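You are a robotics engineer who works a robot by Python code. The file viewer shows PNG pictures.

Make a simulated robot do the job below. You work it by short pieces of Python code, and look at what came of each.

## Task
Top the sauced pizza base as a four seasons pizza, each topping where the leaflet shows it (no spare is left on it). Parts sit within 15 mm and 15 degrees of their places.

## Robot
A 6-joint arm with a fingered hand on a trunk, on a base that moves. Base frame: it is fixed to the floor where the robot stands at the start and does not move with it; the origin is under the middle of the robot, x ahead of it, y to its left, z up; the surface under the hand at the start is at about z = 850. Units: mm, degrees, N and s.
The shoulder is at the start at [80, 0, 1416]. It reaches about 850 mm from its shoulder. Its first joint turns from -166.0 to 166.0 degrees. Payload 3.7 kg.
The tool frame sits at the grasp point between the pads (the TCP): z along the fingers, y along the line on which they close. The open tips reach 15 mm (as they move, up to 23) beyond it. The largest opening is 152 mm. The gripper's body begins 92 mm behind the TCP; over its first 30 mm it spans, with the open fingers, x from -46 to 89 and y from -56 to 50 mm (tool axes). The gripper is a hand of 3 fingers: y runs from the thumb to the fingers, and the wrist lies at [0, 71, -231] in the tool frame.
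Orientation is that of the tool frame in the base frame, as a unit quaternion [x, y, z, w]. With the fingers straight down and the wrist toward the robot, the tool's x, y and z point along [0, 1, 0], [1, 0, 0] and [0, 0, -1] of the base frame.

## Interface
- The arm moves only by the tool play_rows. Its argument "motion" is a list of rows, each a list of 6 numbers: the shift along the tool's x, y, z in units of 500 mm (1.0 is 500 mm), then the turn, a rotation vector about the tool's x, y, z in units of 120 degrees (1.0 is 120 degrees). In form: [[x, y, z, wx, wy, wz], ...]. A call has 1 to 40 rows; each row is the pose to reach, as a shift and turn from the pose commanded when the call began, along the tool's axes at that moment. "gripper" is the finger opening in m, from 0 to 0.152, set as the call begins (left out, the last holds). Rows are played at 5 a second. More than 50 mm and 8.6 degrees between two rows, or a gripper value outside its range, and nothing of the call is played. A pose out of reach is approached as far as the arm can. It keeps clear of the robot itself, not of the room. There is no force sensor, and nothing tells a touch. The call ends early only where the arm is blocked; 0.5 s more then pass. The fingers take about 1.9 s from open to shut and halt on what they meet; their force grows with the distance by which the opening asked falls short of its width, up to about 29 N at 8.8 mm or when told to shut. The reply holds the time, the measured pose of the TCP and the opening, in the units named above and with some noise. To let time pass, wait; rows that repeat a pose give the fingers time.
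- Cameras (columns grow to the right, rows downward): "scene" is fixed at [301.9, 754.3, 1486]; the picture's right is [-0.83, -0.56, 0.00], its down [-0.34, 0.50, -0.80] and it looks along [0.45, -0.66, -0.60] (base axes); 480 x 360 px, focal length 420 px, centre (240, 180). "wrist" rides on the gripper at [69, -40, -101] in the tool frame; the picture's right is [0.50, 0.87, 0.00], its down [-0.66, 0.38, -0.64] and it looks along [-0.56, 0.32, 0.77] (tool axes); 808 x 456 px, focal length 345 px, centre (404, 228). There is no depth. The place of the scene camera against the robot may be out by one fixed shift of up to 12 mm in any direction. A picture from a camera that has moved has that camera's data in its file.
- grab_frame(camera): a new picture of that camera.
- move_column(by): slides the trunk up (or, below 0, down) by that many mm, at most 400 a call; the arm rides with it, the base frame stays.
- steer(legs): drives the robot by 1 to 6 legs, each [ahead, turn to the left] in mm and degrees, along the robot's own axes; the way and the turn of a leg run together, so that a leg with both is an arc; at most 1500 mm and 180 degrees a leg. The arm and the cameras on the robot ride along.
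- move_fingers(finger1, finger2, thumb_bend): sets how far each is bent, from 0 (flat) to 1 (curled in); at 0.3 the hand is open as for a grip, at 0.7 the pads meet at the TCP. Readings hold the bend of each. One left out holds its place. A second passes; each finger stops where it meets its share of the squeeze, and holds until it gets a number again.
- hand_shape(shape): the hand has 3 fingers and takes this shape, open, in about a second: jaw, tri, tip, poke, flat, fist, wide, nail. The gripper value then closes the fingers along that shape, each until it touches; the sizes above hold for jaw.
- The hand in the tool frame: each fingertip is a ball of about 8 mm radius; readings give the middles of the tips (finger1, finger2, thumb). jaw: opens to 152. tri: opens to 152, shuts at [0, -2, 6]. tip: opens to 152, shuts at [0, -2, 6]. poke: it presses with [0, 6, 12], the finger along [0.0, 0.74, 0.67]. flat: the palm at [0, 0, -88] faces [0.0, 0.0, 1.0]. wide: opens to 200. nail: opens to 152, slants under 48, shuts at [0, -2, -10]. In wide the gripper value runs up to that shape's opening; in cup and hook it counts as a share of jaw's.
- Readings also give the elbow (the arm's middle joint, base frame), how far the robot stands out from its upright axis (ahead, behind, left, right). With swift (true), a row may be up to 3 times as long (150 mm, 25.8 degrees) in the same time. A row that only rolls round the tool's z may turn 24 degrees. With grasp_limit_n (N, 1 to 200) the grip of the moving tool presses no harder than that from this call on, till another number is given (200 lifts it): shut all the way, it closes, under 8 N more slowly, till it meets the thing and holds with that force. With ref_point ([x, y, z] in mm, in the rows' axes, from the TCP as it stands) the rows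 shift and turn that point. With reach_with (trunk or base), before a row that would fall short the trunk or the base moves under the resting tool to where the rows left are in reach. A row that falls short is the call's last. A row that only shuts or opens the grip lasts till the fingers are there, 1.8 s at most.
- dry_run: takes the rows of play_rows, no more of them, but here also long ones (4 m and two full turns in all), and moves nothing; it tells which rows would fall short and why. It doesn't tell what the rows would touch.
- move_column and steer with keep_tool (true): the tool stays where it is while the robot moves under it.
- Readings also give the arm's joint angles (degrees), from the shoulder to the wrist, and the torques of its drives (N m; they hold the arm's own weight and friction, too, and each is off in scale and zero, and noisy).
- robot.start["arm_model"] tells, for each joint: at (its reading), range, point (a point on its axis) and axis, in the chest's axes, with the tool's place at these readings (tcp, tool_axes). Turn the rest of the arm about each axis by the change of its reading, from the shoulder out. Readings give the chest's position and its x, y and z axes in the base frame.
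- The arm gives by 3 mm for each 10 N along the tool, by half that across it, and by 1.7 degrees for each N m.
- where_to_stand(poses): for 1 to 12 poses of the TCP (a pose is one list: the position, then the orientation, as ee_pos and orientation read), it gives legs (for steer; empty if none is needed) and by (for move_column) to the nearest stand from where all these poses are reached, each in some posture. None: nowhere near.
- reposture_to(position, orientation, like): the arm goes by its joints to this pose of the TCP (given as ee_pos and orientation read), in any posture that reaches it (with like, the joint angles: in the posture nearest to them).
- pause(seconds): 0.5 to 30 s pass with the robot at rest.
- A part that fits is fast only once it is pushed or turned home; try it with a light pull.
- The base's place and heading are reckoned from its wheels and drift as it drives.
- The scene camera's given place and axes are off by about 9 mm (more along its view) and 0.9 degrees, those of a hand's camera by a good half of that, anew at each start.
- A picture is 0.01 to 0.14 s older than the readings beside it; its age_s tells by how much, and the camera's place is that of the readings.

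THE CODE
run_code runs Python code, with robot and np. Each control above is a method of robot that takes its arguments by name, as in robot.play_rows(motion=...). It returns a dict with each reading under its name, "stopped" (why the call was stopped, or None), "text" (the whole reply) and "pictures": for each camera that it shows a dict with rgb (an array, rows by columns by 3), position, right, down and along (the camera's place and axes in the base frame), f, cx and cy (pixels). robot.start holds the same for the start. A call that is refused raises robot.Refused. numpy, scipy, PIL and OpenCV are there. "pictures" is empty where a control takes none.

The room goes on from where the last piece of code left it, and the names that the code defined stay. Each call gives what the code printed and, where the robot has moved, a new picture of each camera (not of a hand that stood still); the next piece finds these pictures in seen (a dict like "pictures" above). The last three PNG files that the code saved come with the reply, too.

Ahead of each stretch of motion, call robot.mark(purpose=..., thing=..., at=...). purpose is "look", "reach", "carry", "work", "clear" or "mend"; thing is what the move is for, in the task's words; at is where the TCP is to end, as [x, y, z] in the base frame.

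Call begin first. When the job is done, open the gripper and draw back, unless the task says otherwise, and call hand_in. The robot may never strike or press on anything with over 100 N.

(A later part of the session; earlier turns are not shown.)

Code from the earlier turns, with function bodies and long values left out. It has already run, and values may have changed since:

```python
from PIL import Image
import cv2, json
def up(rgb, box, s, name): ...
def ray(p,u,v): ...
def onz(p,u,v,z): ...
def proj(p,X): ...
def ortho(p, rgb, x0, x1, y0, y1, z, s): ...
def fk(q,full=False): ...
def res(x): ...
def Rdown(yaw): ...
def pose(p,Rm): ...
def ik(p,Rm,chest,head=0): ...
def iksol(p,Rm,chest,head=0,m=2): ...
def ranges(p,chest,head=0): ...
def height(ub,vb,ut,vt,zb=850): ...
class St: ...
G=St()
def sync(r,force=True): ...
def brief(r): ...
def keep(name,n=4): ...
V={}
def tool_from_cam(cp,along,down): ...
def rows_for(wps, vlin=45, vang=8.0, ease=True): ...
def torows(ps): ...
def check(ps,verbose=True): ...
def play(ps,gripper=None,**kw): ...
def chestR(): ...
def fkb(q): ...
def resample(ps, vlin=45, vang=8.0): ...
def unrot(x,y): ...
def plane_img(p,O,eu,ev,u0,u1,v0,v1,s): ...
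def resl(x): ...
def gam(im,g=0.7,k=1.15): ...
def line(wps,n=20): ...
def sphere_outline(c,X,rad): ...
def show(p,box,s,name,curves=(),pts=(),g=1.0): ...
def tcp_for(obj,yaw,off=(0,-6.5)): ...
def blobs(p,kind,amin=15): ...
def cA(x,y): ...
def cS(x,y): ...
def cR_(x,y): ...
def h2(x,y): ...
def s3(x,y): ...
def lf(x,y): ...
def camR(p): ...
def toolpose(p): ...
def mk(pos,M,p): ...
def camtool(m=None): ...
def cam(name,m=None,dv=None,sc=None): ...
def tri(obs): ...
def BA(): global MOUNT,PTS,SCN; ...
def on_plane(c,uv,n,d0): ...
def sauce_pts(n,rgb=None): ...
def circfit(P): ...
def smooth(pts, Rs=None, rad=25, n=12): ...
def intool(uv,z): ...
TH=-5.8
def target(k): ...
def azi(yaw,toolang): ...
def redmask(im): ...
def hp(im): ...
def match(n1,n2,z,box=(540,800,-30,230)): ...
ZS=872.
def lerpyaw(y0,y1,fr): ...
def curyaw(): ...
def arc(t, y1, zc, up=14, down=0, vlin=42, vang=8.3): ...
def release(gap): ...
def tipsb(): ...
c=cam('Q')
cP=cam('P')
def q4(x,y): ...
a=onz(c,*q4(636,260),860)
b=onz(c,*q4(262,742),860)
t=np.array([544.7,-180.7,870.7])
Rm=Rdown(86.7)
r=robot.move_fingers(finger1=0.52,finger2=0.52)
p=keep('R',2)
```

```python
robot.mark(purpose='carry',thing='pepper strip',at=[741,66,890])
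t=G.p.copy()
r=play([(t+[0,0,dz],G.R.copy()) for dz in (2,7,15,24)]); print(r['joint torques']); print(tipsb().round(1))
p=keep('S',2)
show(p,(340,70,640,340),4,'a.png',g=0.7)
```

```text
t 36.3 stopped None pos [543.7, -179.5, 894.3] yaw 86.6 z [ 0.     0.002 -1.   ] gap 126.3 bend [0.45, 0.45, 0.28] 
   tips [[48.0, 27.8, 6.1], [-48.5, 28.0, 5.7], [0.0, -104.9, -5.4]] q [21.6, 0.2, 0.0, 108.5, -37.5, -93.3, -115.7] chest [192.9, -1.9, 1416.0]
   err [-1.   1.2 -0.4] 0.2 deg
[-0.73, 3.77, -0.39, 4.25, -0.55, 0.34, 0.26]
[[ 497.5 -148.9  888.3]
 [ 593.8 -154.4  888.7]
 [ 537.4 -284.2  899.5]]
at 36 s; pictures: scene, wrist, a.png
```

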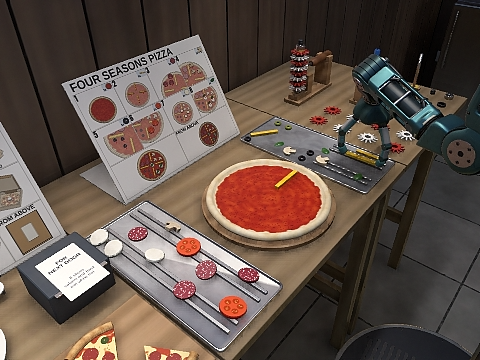

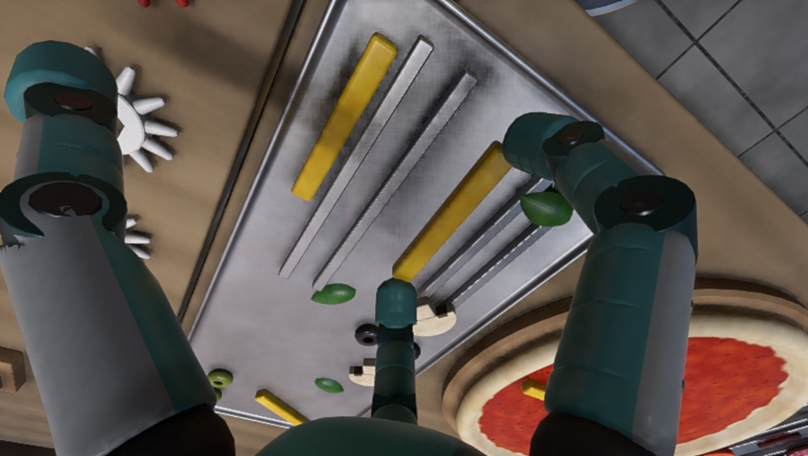

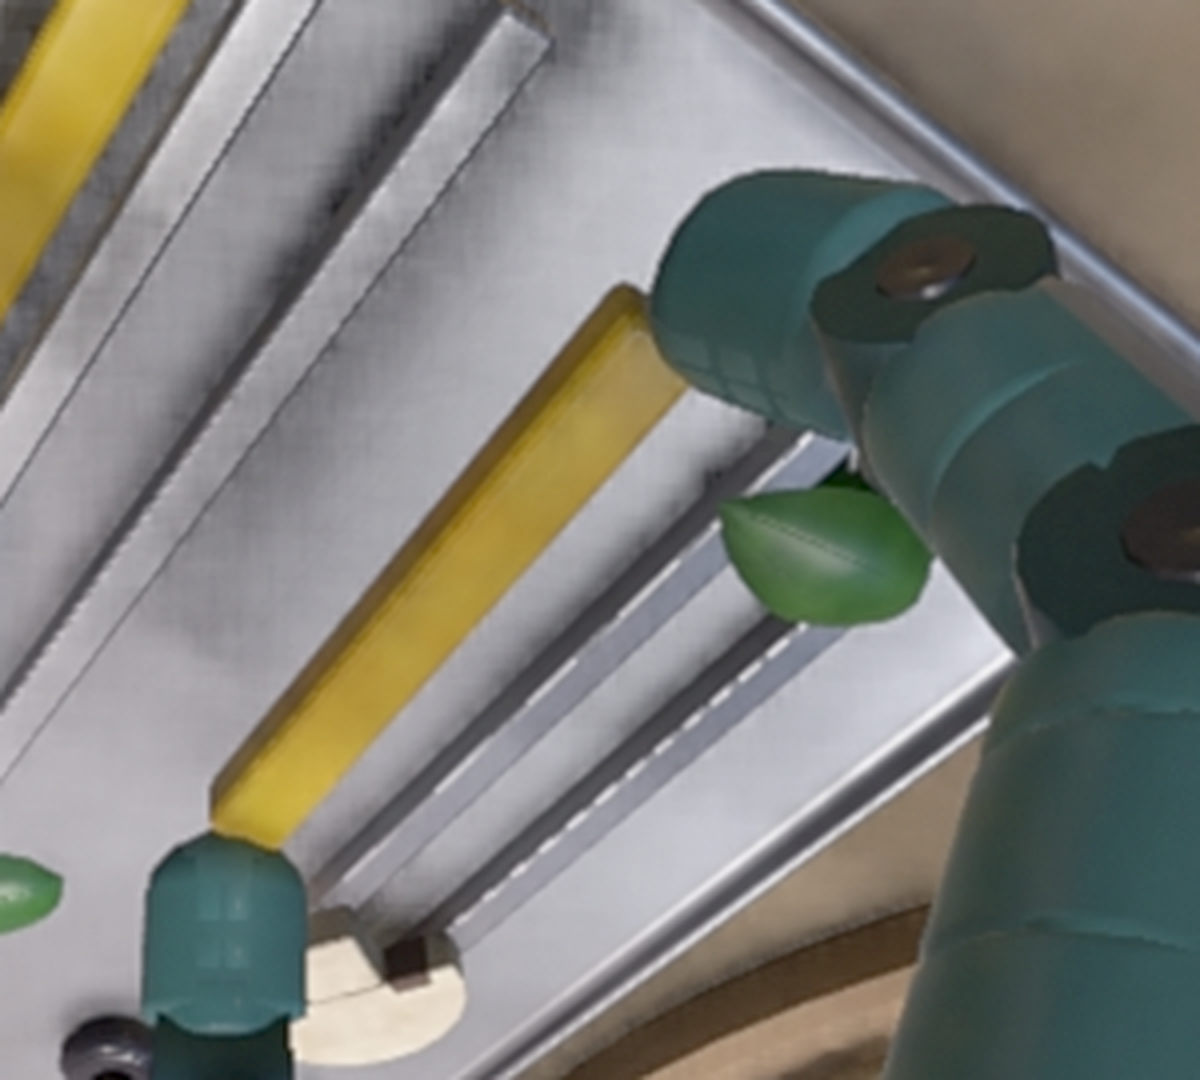

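```python
a=intool(q4(667,352),11.8); b=intool(q4(248,836),11.8); print(a,b)
held=(a+b)/2; hang=np.degrees(np.arctan2(a[1]-b[1],a[0]-b[0])); print(held,hang)
yaw=TH+90+hang
for k in ('pF','pN'):
    for h in (1416,1450,1479):
        out=[]
        for z in (891,905,920):
            t=tcp_for([*target(k),z],yaw,held[:2]); s=ik(t,Rdown(yaw),np.array([193,-2,h]),G.head)
            out.append(None if s is None else (s[0] if s[0][5]<0 else s[1]).round(0)[[1,3,5]].tolist())
        print(k,t.round(0),h,out)
for h in (1416,1450,1479):
    s=ik([535,-240,870],Rdown(85),np.array([193,-2,h]),G.head); print('p4',h,s[1].round(0))
```

```text
[39.46692194 27.01863445 11.8       ] [-40.74868221  26.66754102  11.8       ]
[-0.64088013 26.84308774 11.8       ] 0.2507746891991724
pF [740.  68. 920.] 1416 [[37.0, 51.0, -103.0], [37.0, 55.0, -105.0], [36.0, 59.0, -108.0]]
pF [740.  68. 920.] 1450 [[40.0, 38.0, -94.0], [38.0, 44.0, -98.0], [37.0, 49.0, -102.0]]
pF [740.  68. 920.] 1479 [None, [43.0, 29.0, -89.0], [40.0, 38.0, -94.0]]
pN [594.  83. 920.] 1416 [[11.0, 94.0, -121.0], [12.0, 96.0, -123.0], [12.0, 99.0, -126.0]]
pN [594.  83. 920.] 1450 [[11.0, 87.0, -115.0], [11.0, 90.0, -118.0], [11.0, 93.0, -120.0]]
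pN [594.  83. 920.] 1479 [[11.0, 80.0, -110.0], [11.0, 83.0, -113.0], [11.0, 87.0, -115.0]]
p4 1416 [  32.    3.    0.  100.  -35.  -83. -119.]
p4 1450 [  32.    3.    0.   92.  -36.  -77. -115.]
p4 1479 [  32.    3.    0.   86.  -37.  -72. -111.]
at 36 s; pictures: none, as the robot has not moved
```

```python
t=tcp_for([*target('pF'),ZS+19.5+6],yaw,held[:2])
robot.mark(purpose='carry',thing='pepper strip',at=(t-[0,0,6]).round(0).tolist())
ps=arc(t,yaw,922,up=8,down=6,vlin=38); print(len(ps),check(ps),[a.round(0).tolist() for a,_ in ps])
d=robot.dry_run(motion=torows(ps)); print(d['text'])
if 'every row' in d['text']:
    r=play(ps); print(r['joint torques']); p=keep('T',4); c=cam('T')
    a=onz(c,*q4(667,352),p['tp'][0][2]-11.8); b=onz(c,*q4(248,836),p['tp'][0][2]-11.8); print((a+b)/2,target('pF'),np.degrees(np.arctan2(b[1]-a[1],b[0]-a[0])))
```

```text
9 0 [[561.0, -159.0, 913.0], [584.0, -130.0, 918.0], [607.0, -101.0, 920.0], [630.0, -72.0, 921.0], [653.0, -43.0, 921.0], [676.0, -14.0, 920.0], [699.0, 16.0, 917.0], [722.0, 45.0, 913.0], [740.0, 68.0, 898.0]]
every row is in reach
fingertips at the last pose, as now bent (base frame): [[695.0, 101.0, 892.0], [790.0, 91.0, 892.0], [730.0, -36.0, 903.0]]
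t 38.7 stopped None pos [740.2, 67.9, 898.8] yaw 84.3 z [-0.002  0.    -1.   ] gap 126.3 bend [0.45, 0.45, 0.28] 
   tips [[48.3, 27.5, 6.5], [-48.3, 27.1, 6.1], [0.0, -104.9, -5.4]] q [-16.5, 37.2, 0.0, 52.4, -37.8, -103.8, -72.6] chest [192.5, -2.2, 1416.0]
   err [ 0.2 -0.1  1.3] 0.2 deg
[-0.39, 11.09, -0.18, 4.05, -0.42, -0.03, 0.23]
[743.67418633  95.37349208 886.74587483] [743.19547942  94.64633537] -5.997202352389373
at 39 s; pictures: scene, wrist
```

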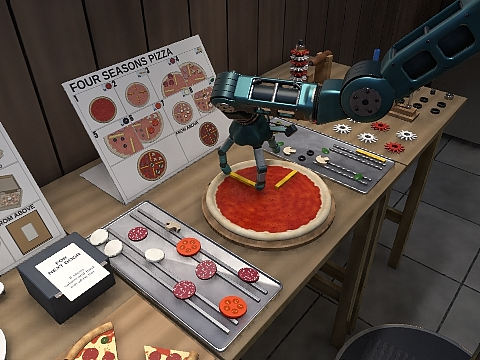

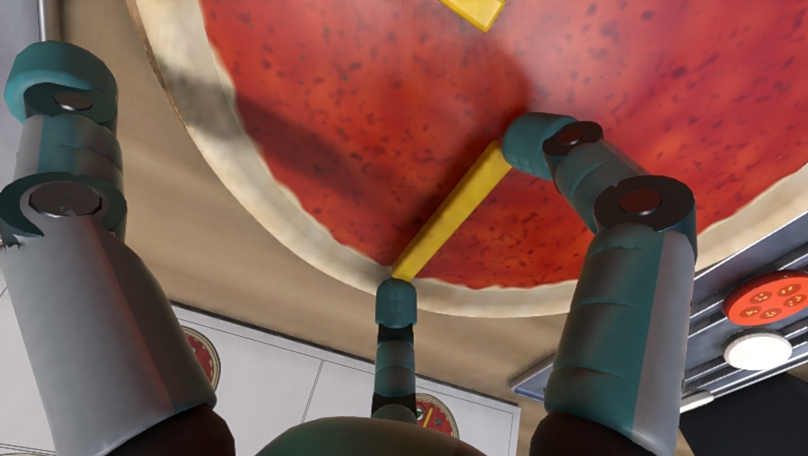

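```python
t=G.p+[-0.8,-0.3,-6.3]
r=play([(t+[0,0,2],G.R.copy()),(t,G.R.copy())]); print(r['joint torques'])
keep('U',2)
robot.mark(purpose='clear',thing='pepper strip',at=(G.p+[0,0,62]).round(0).tolist())
r=robot.move_fingers(finger1=0.39,finger2=0.435); sync(r,False); brief(r); print(r['joint torques'])
keep('U2',2)
```

```text
t 39.6 stopped None pos [741.1, 67.7, 890.9] yaw 84.3 z [-0.002  0.002 -1.   ] gap 126.3 bend [0.45, 0.45, 0.28] 
   tips [[48.0, 27.6, 5.9], [-48.3, 27.1, 6.1], [0.0, -104.9, -5.4]] q [-16.4, 37.1, 0.0, 51.4, -37.6, -102.7, -71.9] chest [192.8, -1.9, 1416.1]
   err [ 1.9  0.  -0.3] 0.2 deg
[-0.51, 10.92, -0.14, 3.65, -0.48, -0.08, 0.21]
t 40.9 stopped None pos [741.5, 67.7, 890.7] yaw 84.3 z [-0.002  0.    -1.   ] gap 135.7 bend [0.39, 0.45, 0.23] 
   tips [[57.9, 32.7, 6.0], [-49.4, 28.1, 6.9], [0.0, -104.9, -5.4]] q [-16.4, 37.0, 0.0, 51.4, -37.6, -102.7, -71.9] chest [193.8, -0.9, 1416.5]
[-0.1, 12.01, -0.57, 3.9, -0.48, -0.05, 0.21]
at 41 s; pictures: scene, wrist
```

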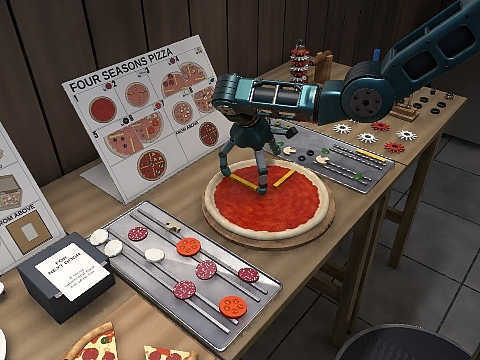

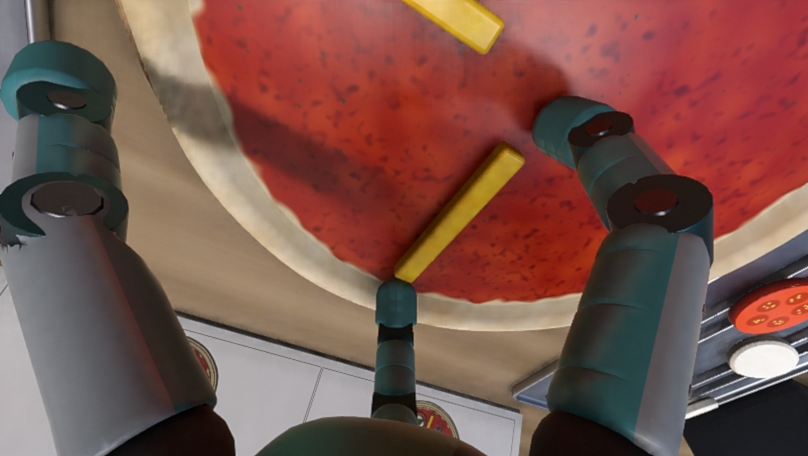

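```python
def keepscene(name='scene_now',n=3):
    fs=[robot.grab_frame(camera='scene')['pictures']['scene'] for i in range(n)]
    p=dict(fs[-1]); p['rgb']=np.mean([f['rgb'].astype(float) for f in fs],0).round().astype(np.uint8); V[name]=p; return p
keepscene()
ims=[ortho(cam(n),V[n]['rgb'],490,860,-80,280,872,2.2) for n in ('scene','scene_now')]
Image.fromarray(np.hstack(ims)).save('a.png')
for n in ('T','U','U2'):
    P=sauce_pts(n); print(n,circfit(np.array([onz(cam(n),u,v,872) for u,v in P])),match(n,'H',872))
for n in ('scene','scene_now'):
    P=sauce_pts(n); print(n,circfit(np.array([onz(cam(n),u,v,874) for u,v in P])))
ims=[ortho(cam(n),V[n]['rgb'],640,840,-60,230,872,2.5) for n in ('T','U2')]
Image.fromarray(np.hstack(ims)).save('b.png')
```

```text
T (array([668.2, 102.4, 124. ]), np.float64(1.2)) ((np.float64(0.61), 0.5, 0.5), 32152)
U (array([669.5, 102.1, 123.1]), np.float64(1.1)) ((np.float64(0.55), -0.5, 0.0), 31680)
U2 (array([674. , 102.6, 123. ]), np.float64(1.1)) ((np.float64(0.37), -4.0, -1.0), 31462)
scene (array([670.4, 101.6, 119.9]), np.float64(1.5))
scene_now (array([674.9, 102. , 120. ]), np.float64(1.6))
at 41 s; pictures: a.png, b.png
```

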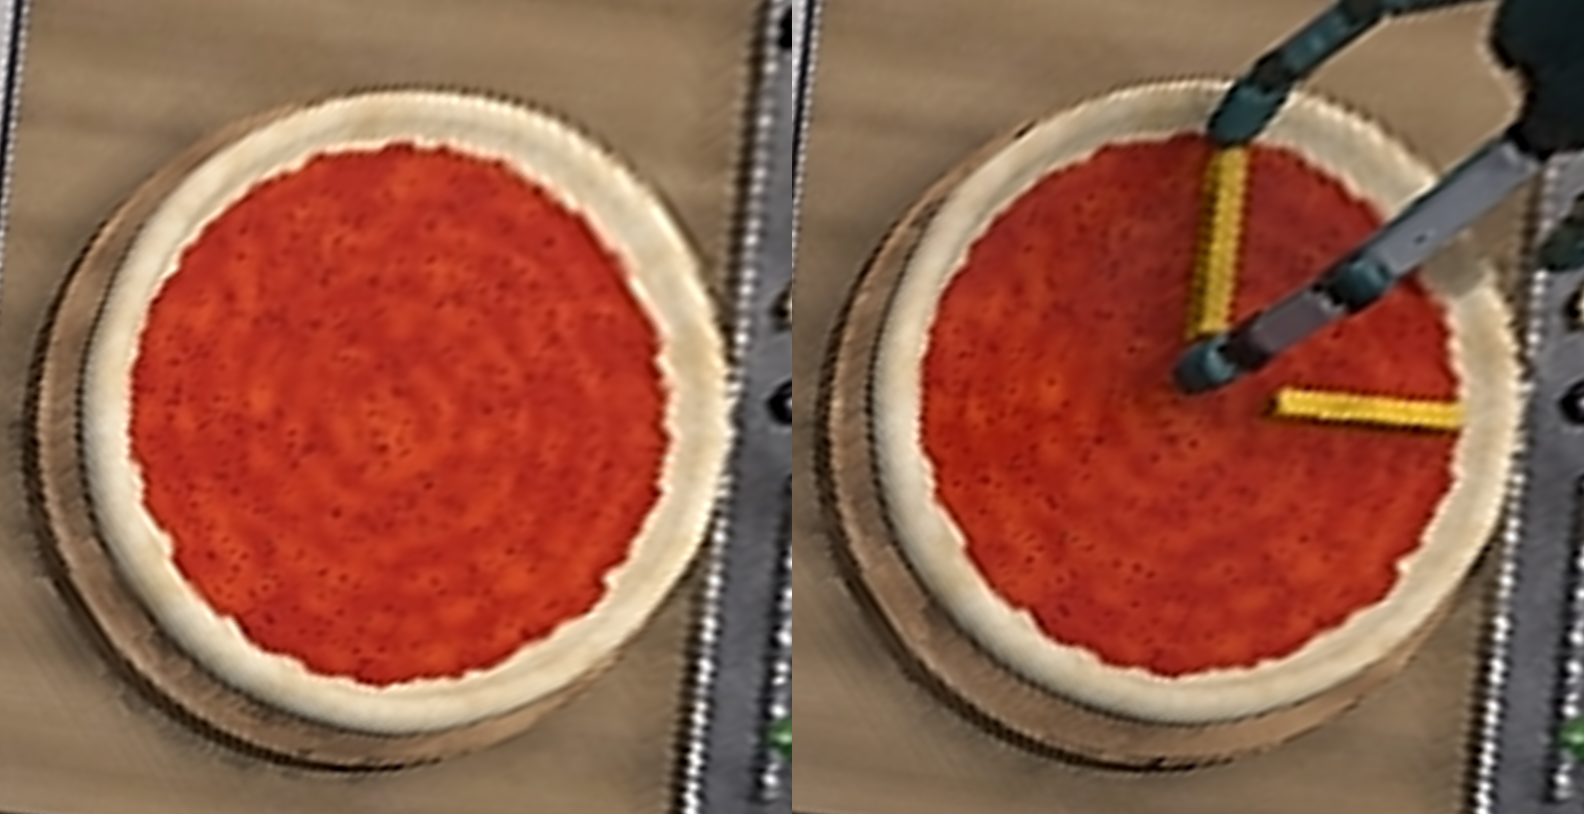

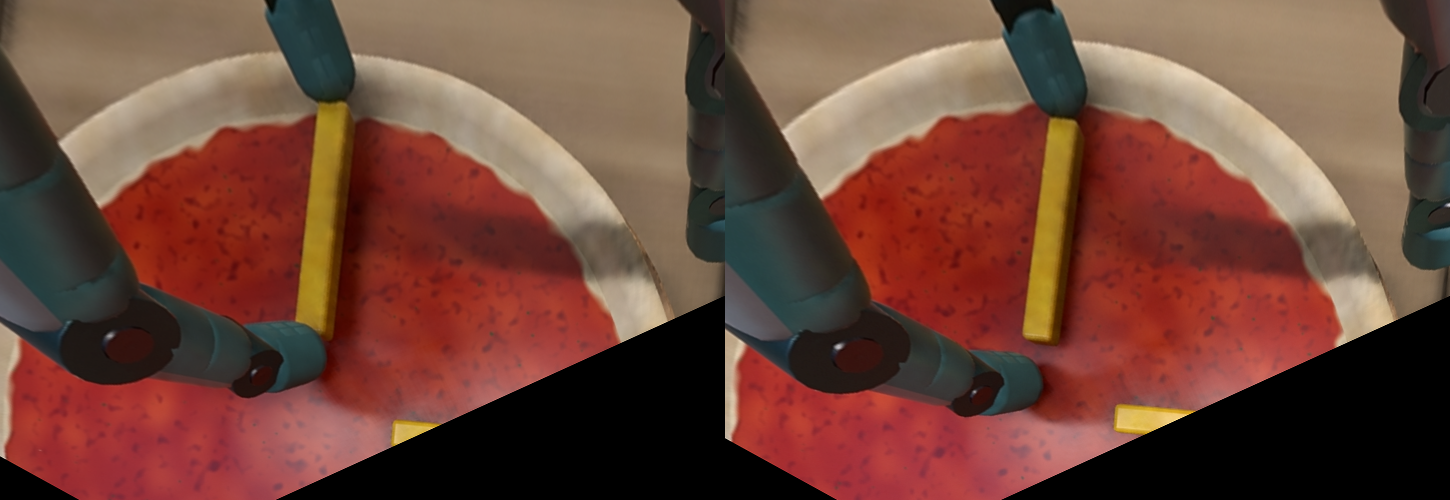

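```python
PC=np.array([675.2,102.5])
def column(by,**kw):
    c0=G.chest.copy(); r=robot.move_column(by=by,**kw); 
    if not kw.get('keep_tool'): G.p=G.p+[0,0,by]
    sync(r,False); brief(r); print('   err',(G.mp-G.p).round(1)); return r
r=column(62)
keep('U3',3)
c=cam('N')
def n5(x,y): return np.array([680-y/5,-100-x/5])
a=n5(537,920); b=n5(582,508); print(a,b,np.linalg.norm(a-b),np.degrees(np.arctan2(*(b-a)[::-1])))
p4=(a+b)/2; az4=np.degrees(np.arctan2(*(b-a)[::-1]))
# asymmetric start: finger1 r=66.5, finger2 r=57 -> both close 4 mm
Image.fromarray(ortho(cam('U3'),V['U3']['rgb'],600,840,-60,230,879.5,3)).save('b.png')
```

```text
t 42.2 stopped None pos [741.3, 67.3, 951.9] yaw 84.3 z [-0.004  0.    -1.   ] gap 135.1 bend [0.39, 0.43, 0.27] 
   tips [[58.4, 34.0, 6.6], [-51.2, 30.8, 5.9], [0.1, -103.5, -4.5]] q [-16.4, 37.1, 0.0, 51.2, -37.6, -102.6, -71.8] chest [193.9, -0.4, 1477.0]
   err [ 2.1 -0.4 -1.3]
[ 496.  -207.4] [ 578.4 -216.4] 82.89004765350299 -6.233325241379913
at 42 s; pictures: scene, wrist, b.png
```

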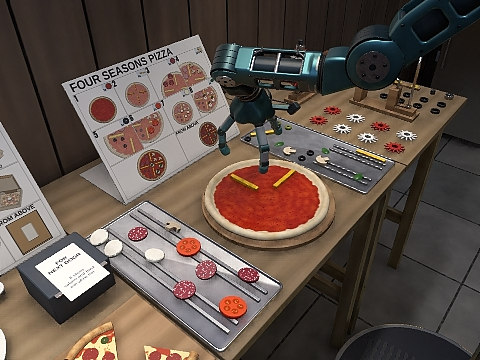

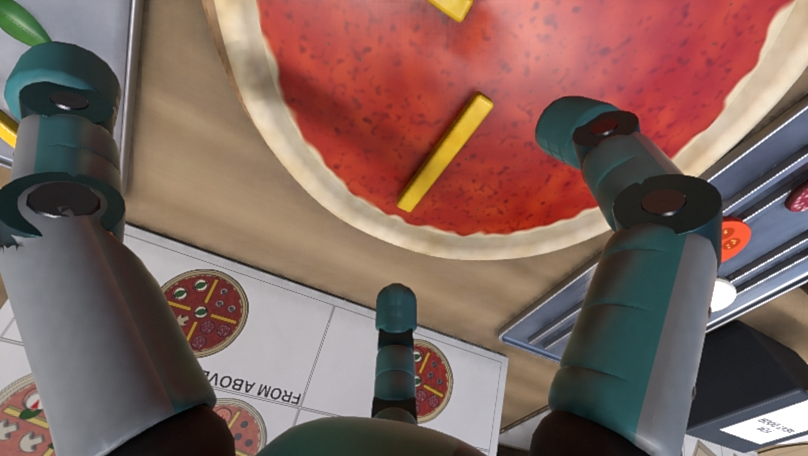

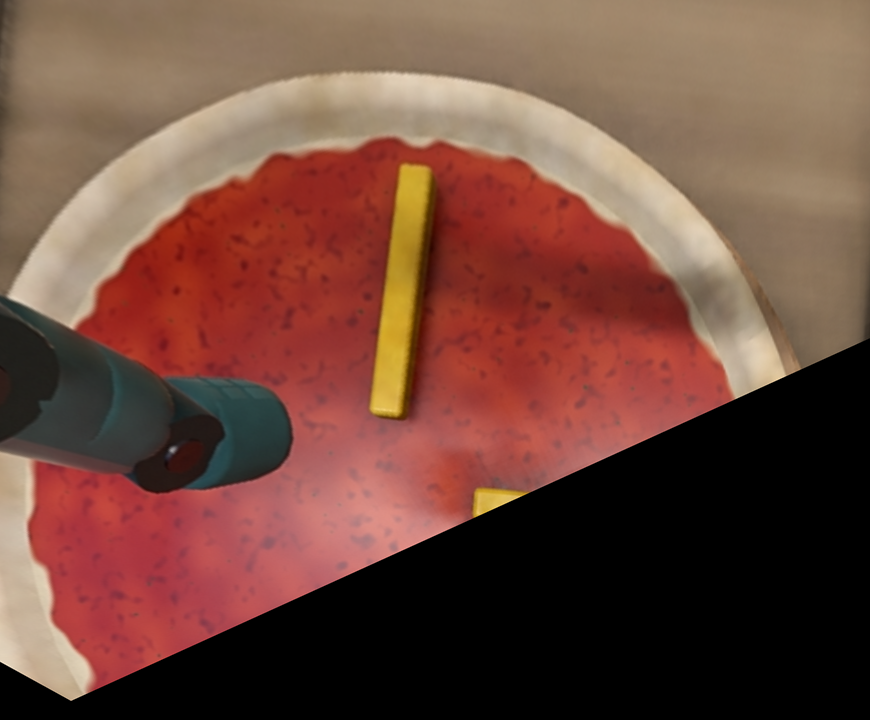

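```python
yaw=az4+90
t=tcp_for([*p4,884],yaw,(0,28.8))
robot.mark(purpose='reach',thing='pepper strip',at=[*t[:2].round(0).tolist(),871])
r=robot.move_fingers(finger1=0.43); sync(r,False); brief(r)
ps=arc(t,yaw,935,up=0,down=12,vlin=45); print(len(ps),check(ps))
d=robot.dry_run(motion=torows(ps)); print(d['text'])
if 'every row' in d['text']:
    r=play(ps); print(r['joint torques']); print(tipsb().round(1)); p=keep('V',4); c=cam('V')
    Image.fromarray(ortho(c,p['rgb'],460,680,-300,-100,860,5)).save('a.png')
```

```text
t 43.1 stopped None pos [741.2, 67.2, 952.1] yaw 84.3 z [-0.004  0.    -1.   ] gap 129.9 bend [0.43, 0.43, 0.29] 
   tips [[52.0, 30.4, 6.5], [-51.2, 30.8, 5.9], [0.1, -103.5, -4.5]] q [-16.4, 37.0, 0.0, 51.3, -37.6, -102.7, -71.9] chest [193.9, -0.4, 1477.0]
9 0
every row is in reach
fingertips at the last pose, as now bent (base frame): [[487.0, -205.0, 879.0], [590.0, -216.0, 879.0], [524.0, -344.0, 890.0]]
t 45.5 stopped None pos [535.4, -242.7, 883.1] yaw 83.9 z [ 0.002 -0.    -1.   ] gap 130.9 bend [0.43, 0.43, 0.16] 
   tips [[52.0, 30.4, 6.5], [-51.2, 30.8, 5.9], [0.7, -105.1, -4.8]] q [32.5, 3.5, 0.0, 88.7, -36.4, -75.0, -112.2] chest [194.1, -0.3, 1477.0]
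   err [ 1.3 -2.2 -0.9] 0.2 deg
[-0.82, 4.31, -0.65, 4.46, -0.6, 0.56, 0.24]
[[ 486.9 -207.   876.5]
 [ 589.6 -217.5  877.3]
 [ 523.6 -347.1  887.9]]
at 45 s; pictures: scene, wrist, a.png
```

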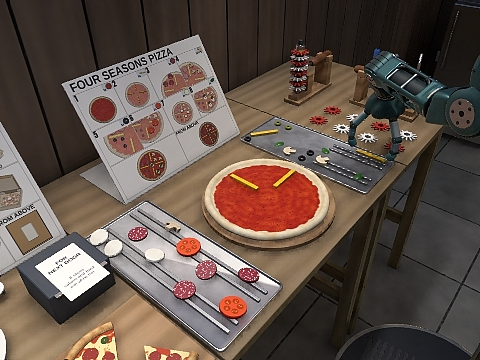

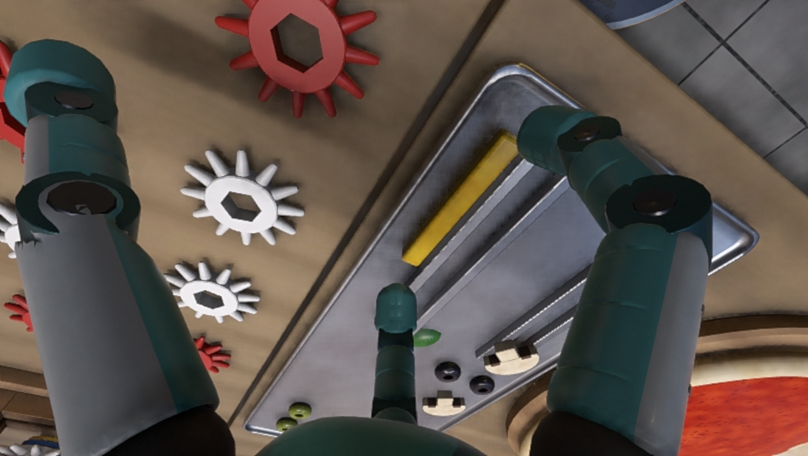

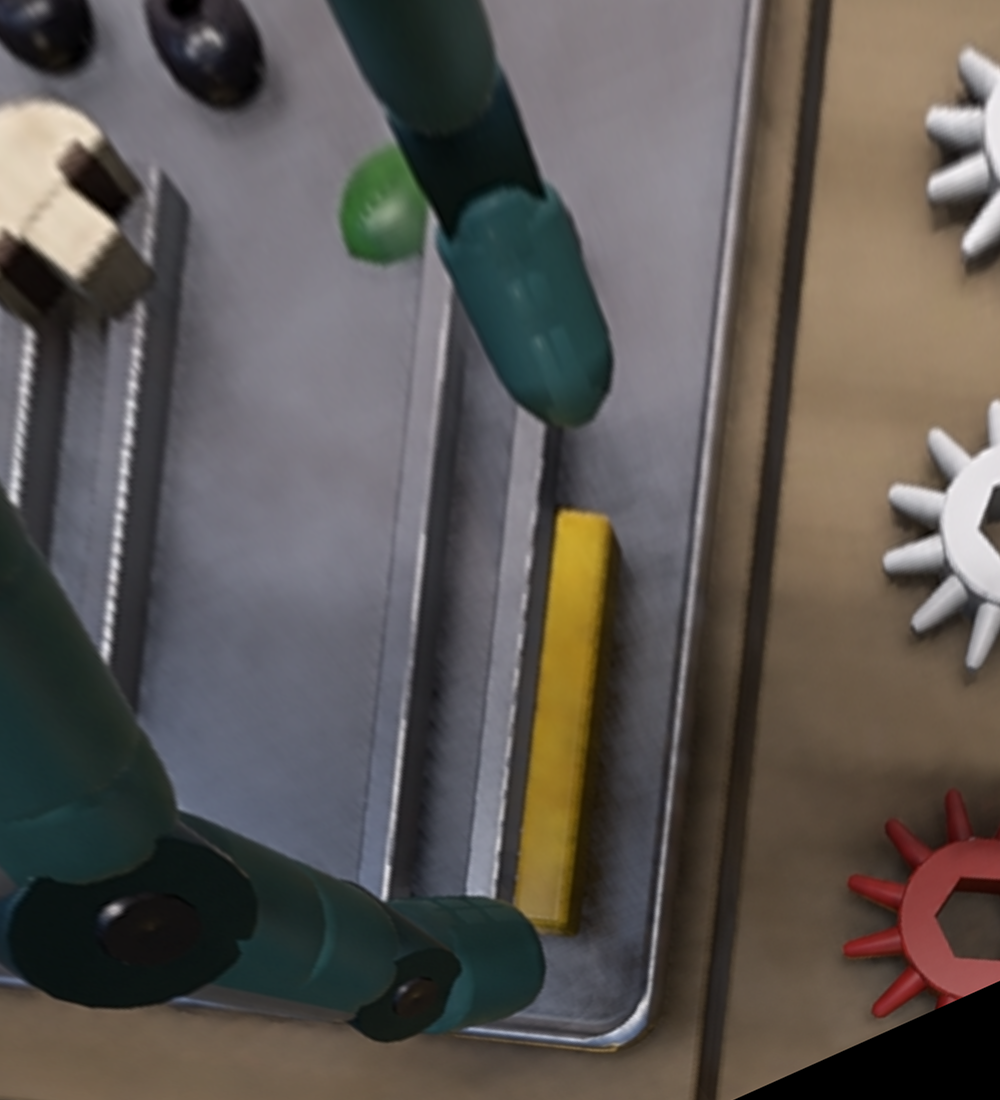

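```python
t=np.array([533.8,-240.7,870.2]); Rm=G.R.copy()
r=play([(t+[0,0,dz],Rm) for dz in (5,1.5,0)]); print(r['joint torques']); tb=tipsb(); print(tb.round(1))
mid=(tb[0]+tb[1])/2; print(mid)
if abs(mid[1]+1.7*-1+212.5)<2.0 and mid[2]<866.2:
    r=robot.move_fingers(finger1=0.52,finger2=0.52); sync(r,False); brief(r); print(r['joint torques']); print(tipsb().round(1))
p=keep('X',2)
show(p,(340,70,640,340),4,'a.png',g=0.7)
```

```text
t 46.3 stopped None pos [536.2, -240.6, 870.8] yaw 83.9 z [ 0.002 -0.002 -1.   ] gap 130.9 bend [0.43, 0.43, 0.16] 
   tips [[52.0, 30.4, 6.5], [-51.2, 30.8, 5.9], [0.7, -105.1, -4.8]] q [32.2, 3.7, 0.0, 85.6, -37.1, -72.9, -110.2] chest [193.9, -0.6, 1477.0]
   err [2.4 0.1 0.6] 0.2 deg
[-0.36, 4.01, -0.13, 4.23, -0.55, 0.53, 0.35]
[[ 487.7 -204.9  864.1]
 [ 590.4 -215.4  864.9]
 [ 524.4 -345.   875.8]]
[ 539.05175557 -210.14254425  864.54133564]
t 47.2 stopped None pos [536.0, -240.4, 871.3] yaw 83.9 z [ 0.004 -0.002 -1.   ] gap 127.2 bend [0.45, 0.46, 0.17] 
   tips [[48.5, 27.7, 5.5], [-47.1, 26.9, 5.5], [0.0, -106.3, -3.9]] q [32.3, 3.7, 0.0, 85.8, -37.0, -72.9, -110.3] chest [193.7, -0.4, 1477.0]
[-0.77, 3.97, -0.5, 4.72, -0.61, 0.4, 0.18]
[[ 490.7 -207.7  865.6]
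 [ 585.7 -218.6  865.9]
 [ 524.7 -346.1  875.4]]
at 47 s; pictures: scene, wrist, a.png
```

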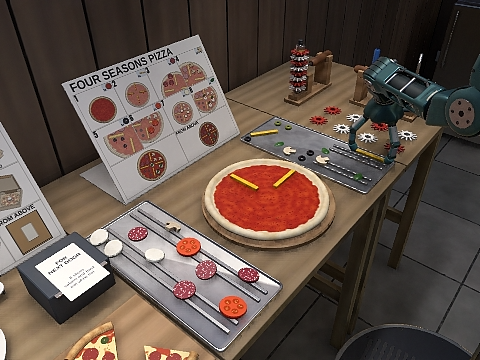

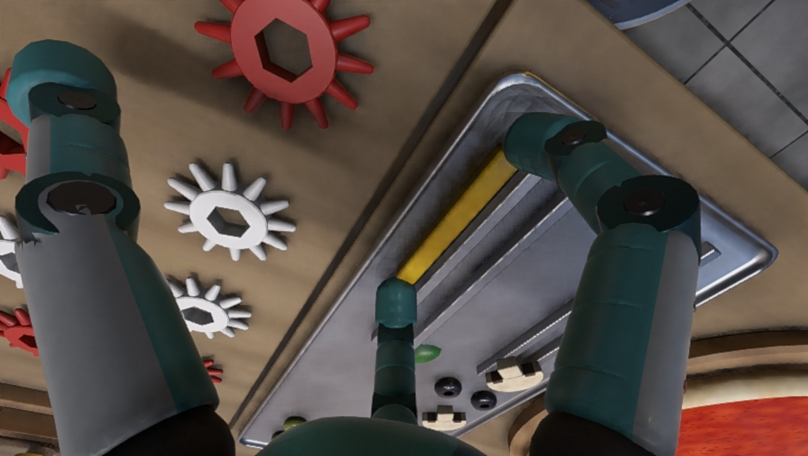

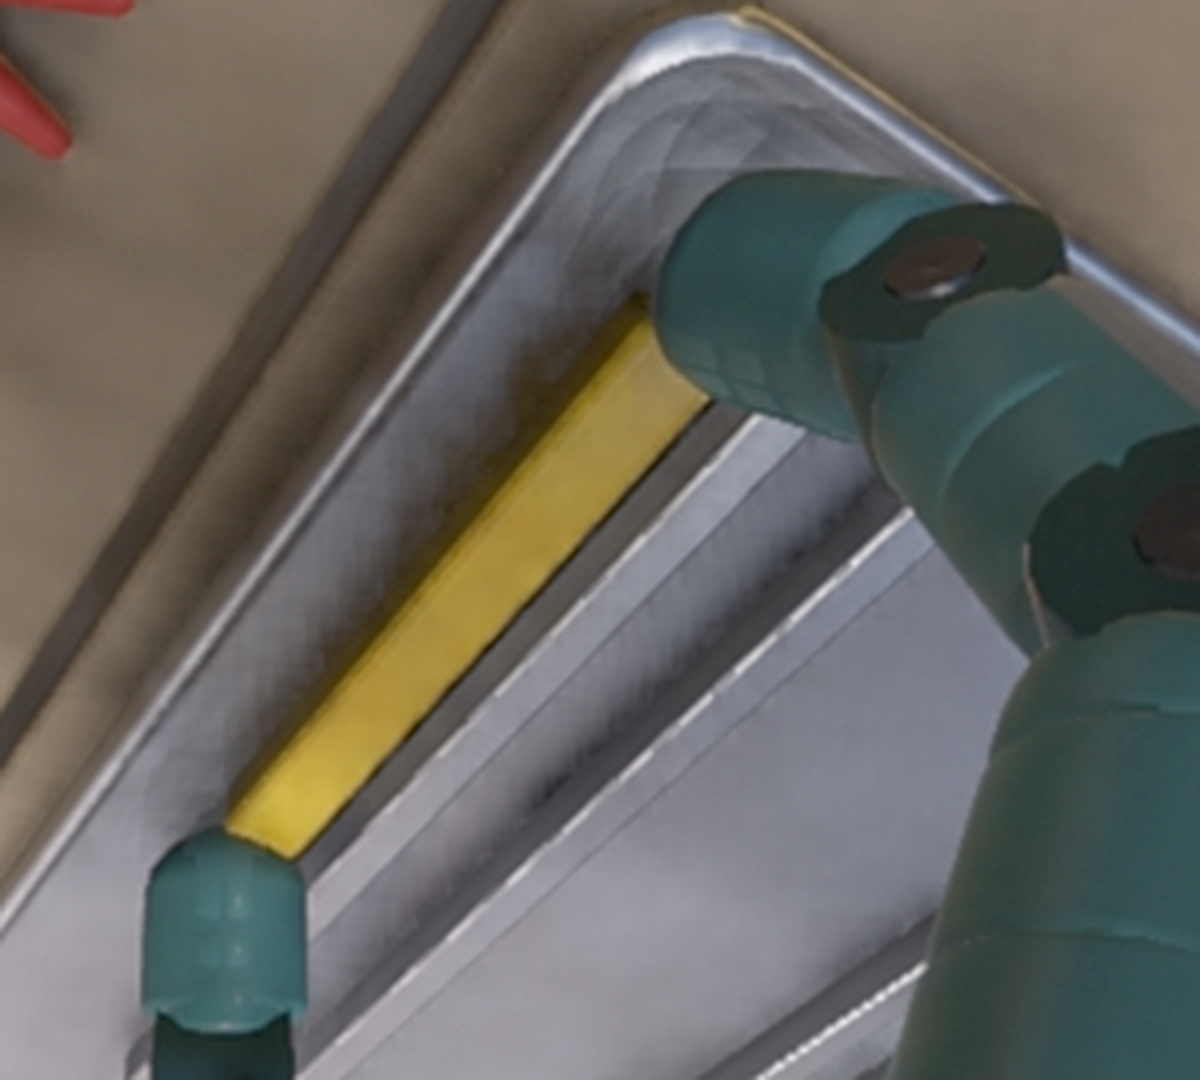

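```python
robot.mark(purpose='carry',thing='pepper strip',at=[600,82,893])
t=G.p.copy()
r=play([(t+[0,0,dz],G.R.copy()) for dz in (2,7,15,26)]); print(r['joint torques'])
p=keep('Y',2)
show(p,(340,70,640,340),4,'a.png',g=0.7)
```

```text
t 48.4 stopped None pos [535.2, -240.2, 898.1] yaw 83.8 z [-0.    -0.002 -1.   ] gap 127.1 bend [0.45, 0.46, 0.18] 
   tips [[48.5, 27.7, 5.5], [-47.1, 26.9, 5.5], [0.0, -106.3, -3.9]] q [32.1, 3.2, 0.0, 91.9, -36.2, -77.6, -113.6] chest [193.8, -0.5, 1477.0]
   err [1.4 0.5 1.9] 0.1 deg
[-1.02, 4.54, -0.23, 4.5, -0.44, 0.41, 0.18]
at 48 s; pictures: scene, wrist, a.png
```

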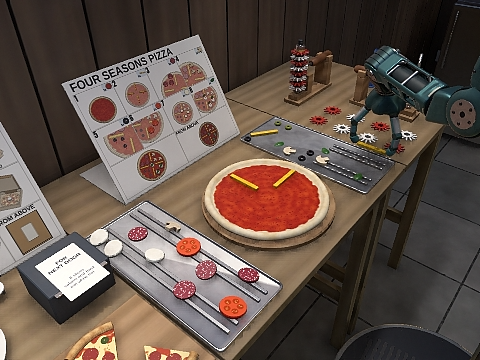

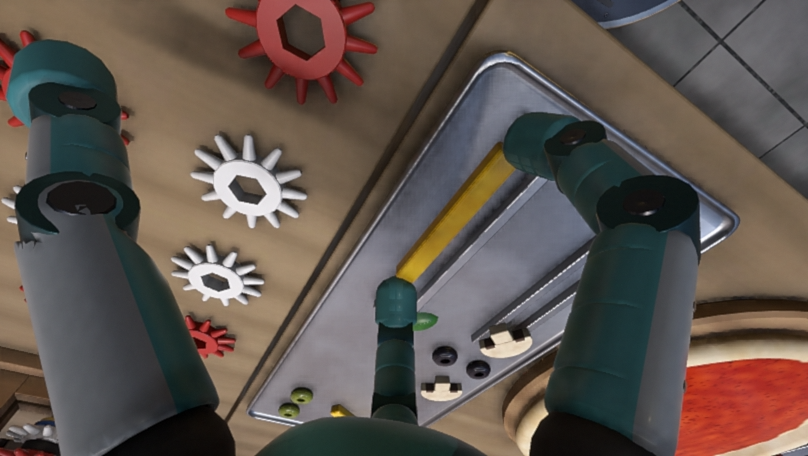

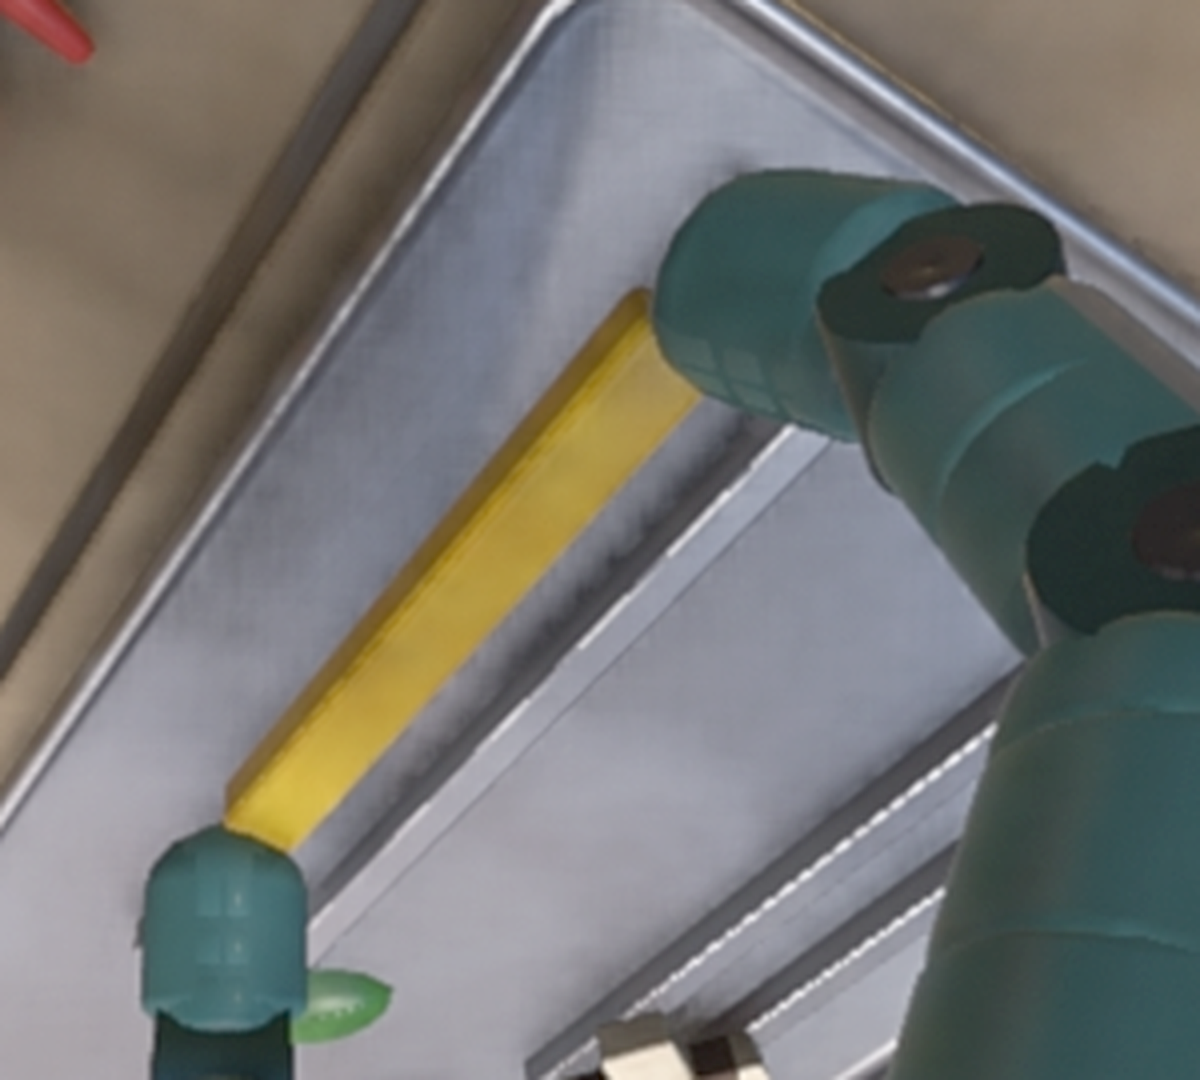

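```python
a=intool(q4(677,360),11.8); b=intool(q4(259,838),11.8)
held=(a+b)/2; hang=np.degrees(np.arctan2(a[1]-b[1],a[0]-b[0])); print(held,hang)
yaw=TH+90+hang
UPV=np.array([np.cos(np.radians(TH)),np.sin(np.radians(TH))])
t=tcp_for([*(target('pN')+3*UPV),ZS+19.5+6],yaw,held[:2])
robot.mark(purpose='carry',thing='pepper strip',at=(t-[0,0,6]).round(0).tolist())
ps=arc(t,yaw,915,up=6,down=4,vlin=38); print(len(ps),check(ps),[a.round(0).tolist() for a,_ in ps])
d=robot.dry_run(motion=torows(ps)); print(d['text'])
if 'every row' in d['text']:
    r=play(ps); print(r['joint torques']); p=keep('Z',4); c=cam('Z')
    a=onz(c,*q4(677,360),p['tp'][0][2]-11.8); b=onz(c,*q4(259,838),p['tp'][0][2]-11.8); print((a+b)/2,target('pN'),np.degrees(np.arctan2(b[1]-a[1],b[0]-a[0])))
    print(circfit(np.array([onz(c,u,v,872) for u,v in sauce_pts('Z')])))
```

```text
[-0.53674323 28.25123219 11.8       ] 0.25011277666123766
9 0 [[540.0, -210.0, 909.0], [548.0, -173.0, 912.0], [556.0, -136.0, 914.0], [563.0, -99.0, 915.0], [571.0, -62.0, 915.0], [579.0, -25.0, 914.0], [587.0, 12.0, 912.0], [595.0, 49.0, 908.0], [601.0, 82.0, 898.0]]
every row is in reach
fingertips at the last pose, as now bent (base frame): [[558.0, 114.0, 892.0], [652.0, 104.0, 892.0], [593.0, -24.0, 902.0]]
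t 50.7 stopped None pos [603.1, 79.0, 896.9] yaw 84.3 z [-0.    -0.004 -1.   ] gap 126.8 bend [0.45, 0.46, 0.18] 
   tips [[48.5, 27.7, 5.5], [-47.1, 26.9, 5.5], [0.0, -106.3, -3.9]] q [-24.3, 12.2, 0.0, 80.1, -36.8, -110.6, -67.8] chest [193.5, -0.2, 1477.9]
   err [ 1.7 -2.6 -0.6] 0.3 deg
[0.1, 5.97, -0.71, 3.99, -0.37, 0.03, 0.16]
[606.5845485 106.8233708 885.0424282] [601.67334121 109.96856564] -5.948842680223227
(array([674.8, 102. , 122. ]), np.float64(1.2))
at 51 s; pictures: scene, wrist
```

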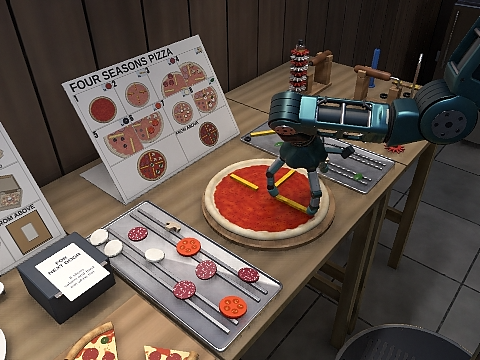

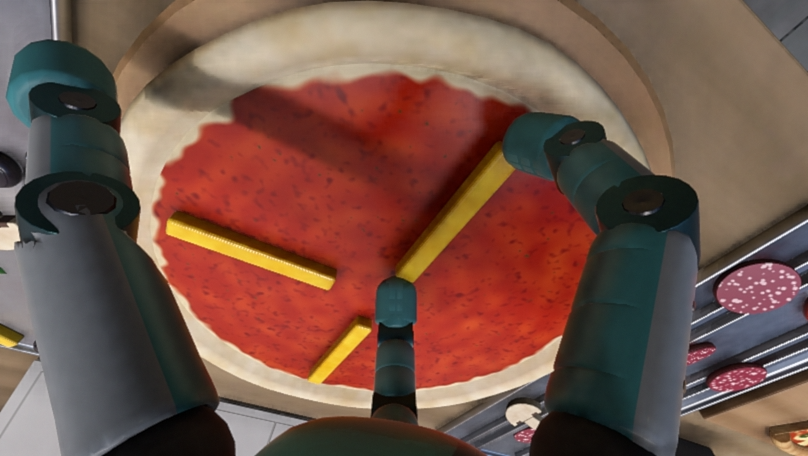

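```python
t=G.p+[-1.0,1.2,-5.8]
r=play([(t+[0,0,2],G.R.copy()),(t,G.R.copy())]); print(r['joint torques'])
robot.mark(purpose='clear',thing='pepper strip',at=(G.p+[0,0,30]).round(0).tolist())
r=robot.move_fingers(finger1=0.443,finger2=0.41); sync(r,False); brief(r); print(r['joint torques'])
keep('Z2',2)
# next strip
c=cam('B'); a=onz(c,*cA(436,78),860); b=onz(c,*cA(464,490),860); print(a,b)
p1=(a+b)[:2]/2; az1=np.degrees(np.arctan2(*(b-a)[1::-1])); print(p1,az1,np.linalg.norm(a-b))
yaw=az1+90
t=tcp_for([*p1,1030],yaw,(0,-6))
ps=[(G.p+[0,0,8],G.R.copy())]
p0=G.p.copy(); G.p=ps[0][0].copy(); ps+=arc(t,yaw,1000,up=8,vlin=45); G.p=p0
print(len(ps),check(ps),[a.round(0).tolist() for a,_ in ps]); d=robot.dry_run(motion=torows(ps)); print(d['text'])
```

```text
t 51.6 stopped None pos [600.8, 80.8, 891.7] yaw 84.3 z [-0.    -0.004 -1.   ] gap 126.8 bend [0.45, 0.46, 0.18] 
   tips [[48.5, 27.7, 5.5], [-47.1, 26.9, 5.5], [0.0, -106.3, -3.9]] q [-24.7, 12.1, 0.0, 79.2, -36.4, -110.0, -66.8] chest [193.7, 0.2, 1477.9]
   err [ 0.4 -2.   0. ] 0.3 deg
[-0.1, 5.05, -0.23, 3.69, -0.41, -0.04, 0.14]
t 52.5 stopped None pos [600.7, 80.8, 891.6] yaw 84.3 z [-0.    -0.004 -1.   ] gap 129.7 bend [0.44, 0.41, 0.16] 
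   tips [[50.6, 28.9, 5.1], [-55.2, 32.4, 5.9], [0.3, -106.2, -4.5]] q [-24.7, 12.2, 0.0, 79.1, -36.4, -110.0, -66.8] chest [193.7, 0.2, 1477.9]
[-0.99, 6.61, -0.06, 4.12, -0.45, -0.07, 0.17]
[ 811.84646771 -188.0847034   860.        ] [ 867.87801874 -125.75018274  860.        ]
[ 839.86224322 -156.91744307] 48.0481099563815 83.81603173929646
10 0 [[600.0, 83.0, 900.0], [611.0, 72.0, 940.0], [633.0, 50.0, 970.0], [661.0, 22.0, 991.0], [690.0, -7.0, 1005.0], [720.0, -37.0, 1015.0], [751.0, -68.0, 1022.0], [782.0, -99.0, 1027.0], [813.0, -130.0, 1029.0], [835.0, -153.0, 1030.0]]
every row is in reach
fingertips at the last pose, as now bent (base frame): [[781.0, -172.0, 1025.0], [850.0, -91.0, 1025.0], [916.0, -224.0, 1036.0]]
at 53 s; pictures: scene, wrist
```

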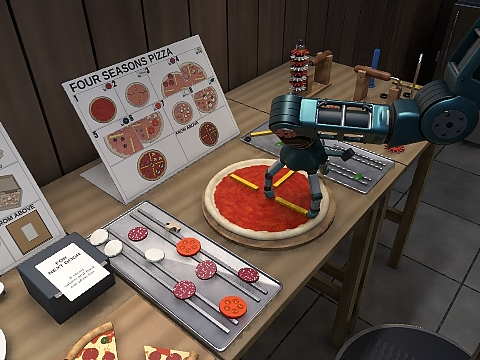

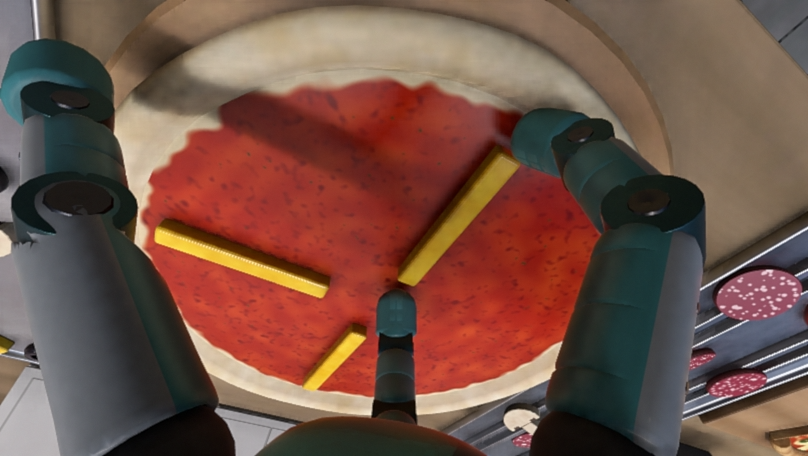

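```python
r=play([(G.p+[0,0,dz],G.R.copy()) for dz in (8,30)])
robot.mark(purpose='reach',thing='pepper strip',at=[*t[:2].round(0).tolist(),853])
ps=arc(t,yaw,1000,up=0,vlin=45); print(len(ps),check(ps))
r=play(ps,gripper=30); print(r['shape'])
p=keep('A1',4)
```

```text
t 53.4 stopped None pos [601.9, 82.3, 923.9] yaw 84.3 z [-0.    -0.004 -1.   ] gap 129.3 bend [0.44, 0.41, 0.17] 
   tips [[50.4, 28.6, 6.1], [-55.2, 32.4, 5.9], [0.3, -106.2, -4.5]] q [-24.8, 11.9, 0.0, 86.1, -38.0, -115.4, -71.1] chest [193.6, 0.2, 1476.5]
   err [ 1.5 -0.5  2.2] 0.3 deg
row 0 [616.  67. 957.] BAD [ -22.   12.    0.   94.  -42. -115.  -85.]
9 1
t 55.8 stopped None pos [836.6, -152.2, 1033.0] yaw 138.1 z [-0.003  0.001 -1.   ] gap 29.2 bend [0.68, 0.68, 0.54] 
   tips [[19.8, 10.9, -10.2], [-20.0, 11.0, -10.1], [-0.3, -22.4, -9.8]] q [11.4, 42.9, 0.0, 57.3, -20.9, -65.9, -147.0] chest [192.7, -0.5, 1478.0]
   err [1.2 0.7 3. ] 0.2 deg
nail
at 56 s; pictures: scene, wrist
```

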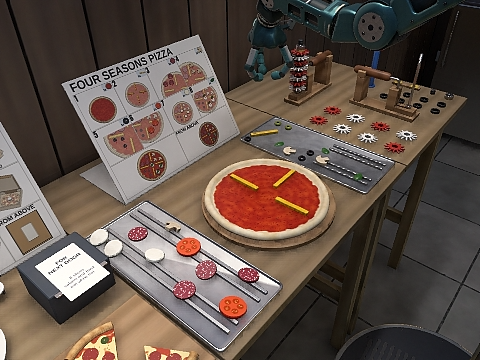

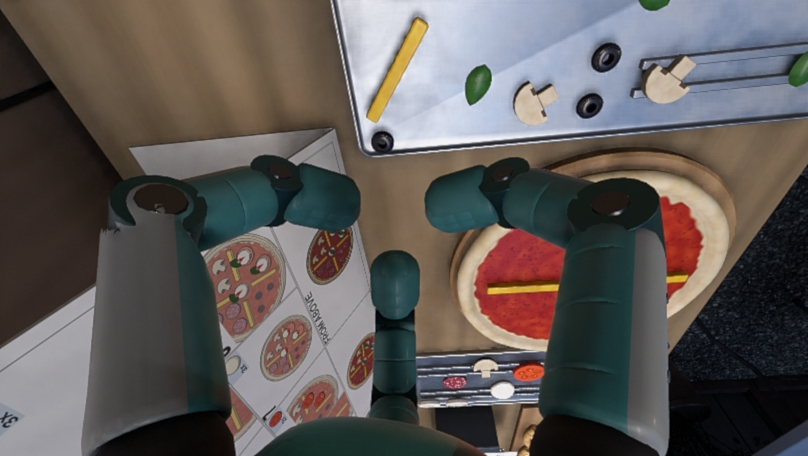

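```python
r=column(-133)
p=keep('A2',4); c=cam('A2')
def view(name,cx,cy,z,half=70,s=6,fn='a.png',marks=(),g=0.8):
    c=cam(name); im=gam(ortho(c,V[name]['rgb'],cx-half,cx+half,cy-half,cy+half,z,s),g,1.0); im=np.ascontiguousarray(im)
    for x in range(int(np.ceil((cx-half)/10))*10,int(cx+half),10):
        row=int(round((cx+half-x)*s)); cv2.line(im,(0,row),(8,row),(255,255,0),1)
        if x%20==0: cv2.putText(im,str(x),(10,row+4),0,0.4,(255,255,0),1)
    for y in range(int(np.ceil((cy-half)/10))*10,int(cy+half),10):
        col=int(round((cy+half-y)*s)); cv2.line(im,(col,0),(col,8),(255,255,0),1)
        if y%20==0: cv2.putText(im,str(y),(col-14,20),0,0.4,(255,255,0),1)
    for m in marks:
        q=(int(round((cy+half-m[1])*s)),int(round((cx+half-m[0])*s)))
        if len(m)>2: cv2.circle(im,q,int(round(m[2]*s)),(255,0,255),1,cv2.LINE_AA)
        cv2.drawMarker(im,q,(0,255,255),cv2.MARKER_CROSS,9,1)
    if fn: Image.fromarray(im).save(fn)
    return im
u1=np.array([np.cos(np.radians(az1)),np.sin(np.radians(az1))])
view('A2',835,-160,860,marks=[p1+41.5*u1,p1-41.5*u1]);
```

```text
t 57.9 stopped None pos [837.2, -151.8, 899.6] yaw 138.1 z [-0.003  0.001 -1.   ] gap 29.5 bend [0.68, 0.68, 0.54] 
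   tips [[19.7, 12.0, -9.6], [-20.8, 12.0, -10.2], [-0.3, -22.4, -9.8]] q [11.4, 42.9, 0.0, 57.6, -20.9, -66.2, -147.0] chest [193.9, -0.2, 1345.4]
   err [1.8 1.1 2.6]
at 58 s; pictures: scene, wrist, a.png
```

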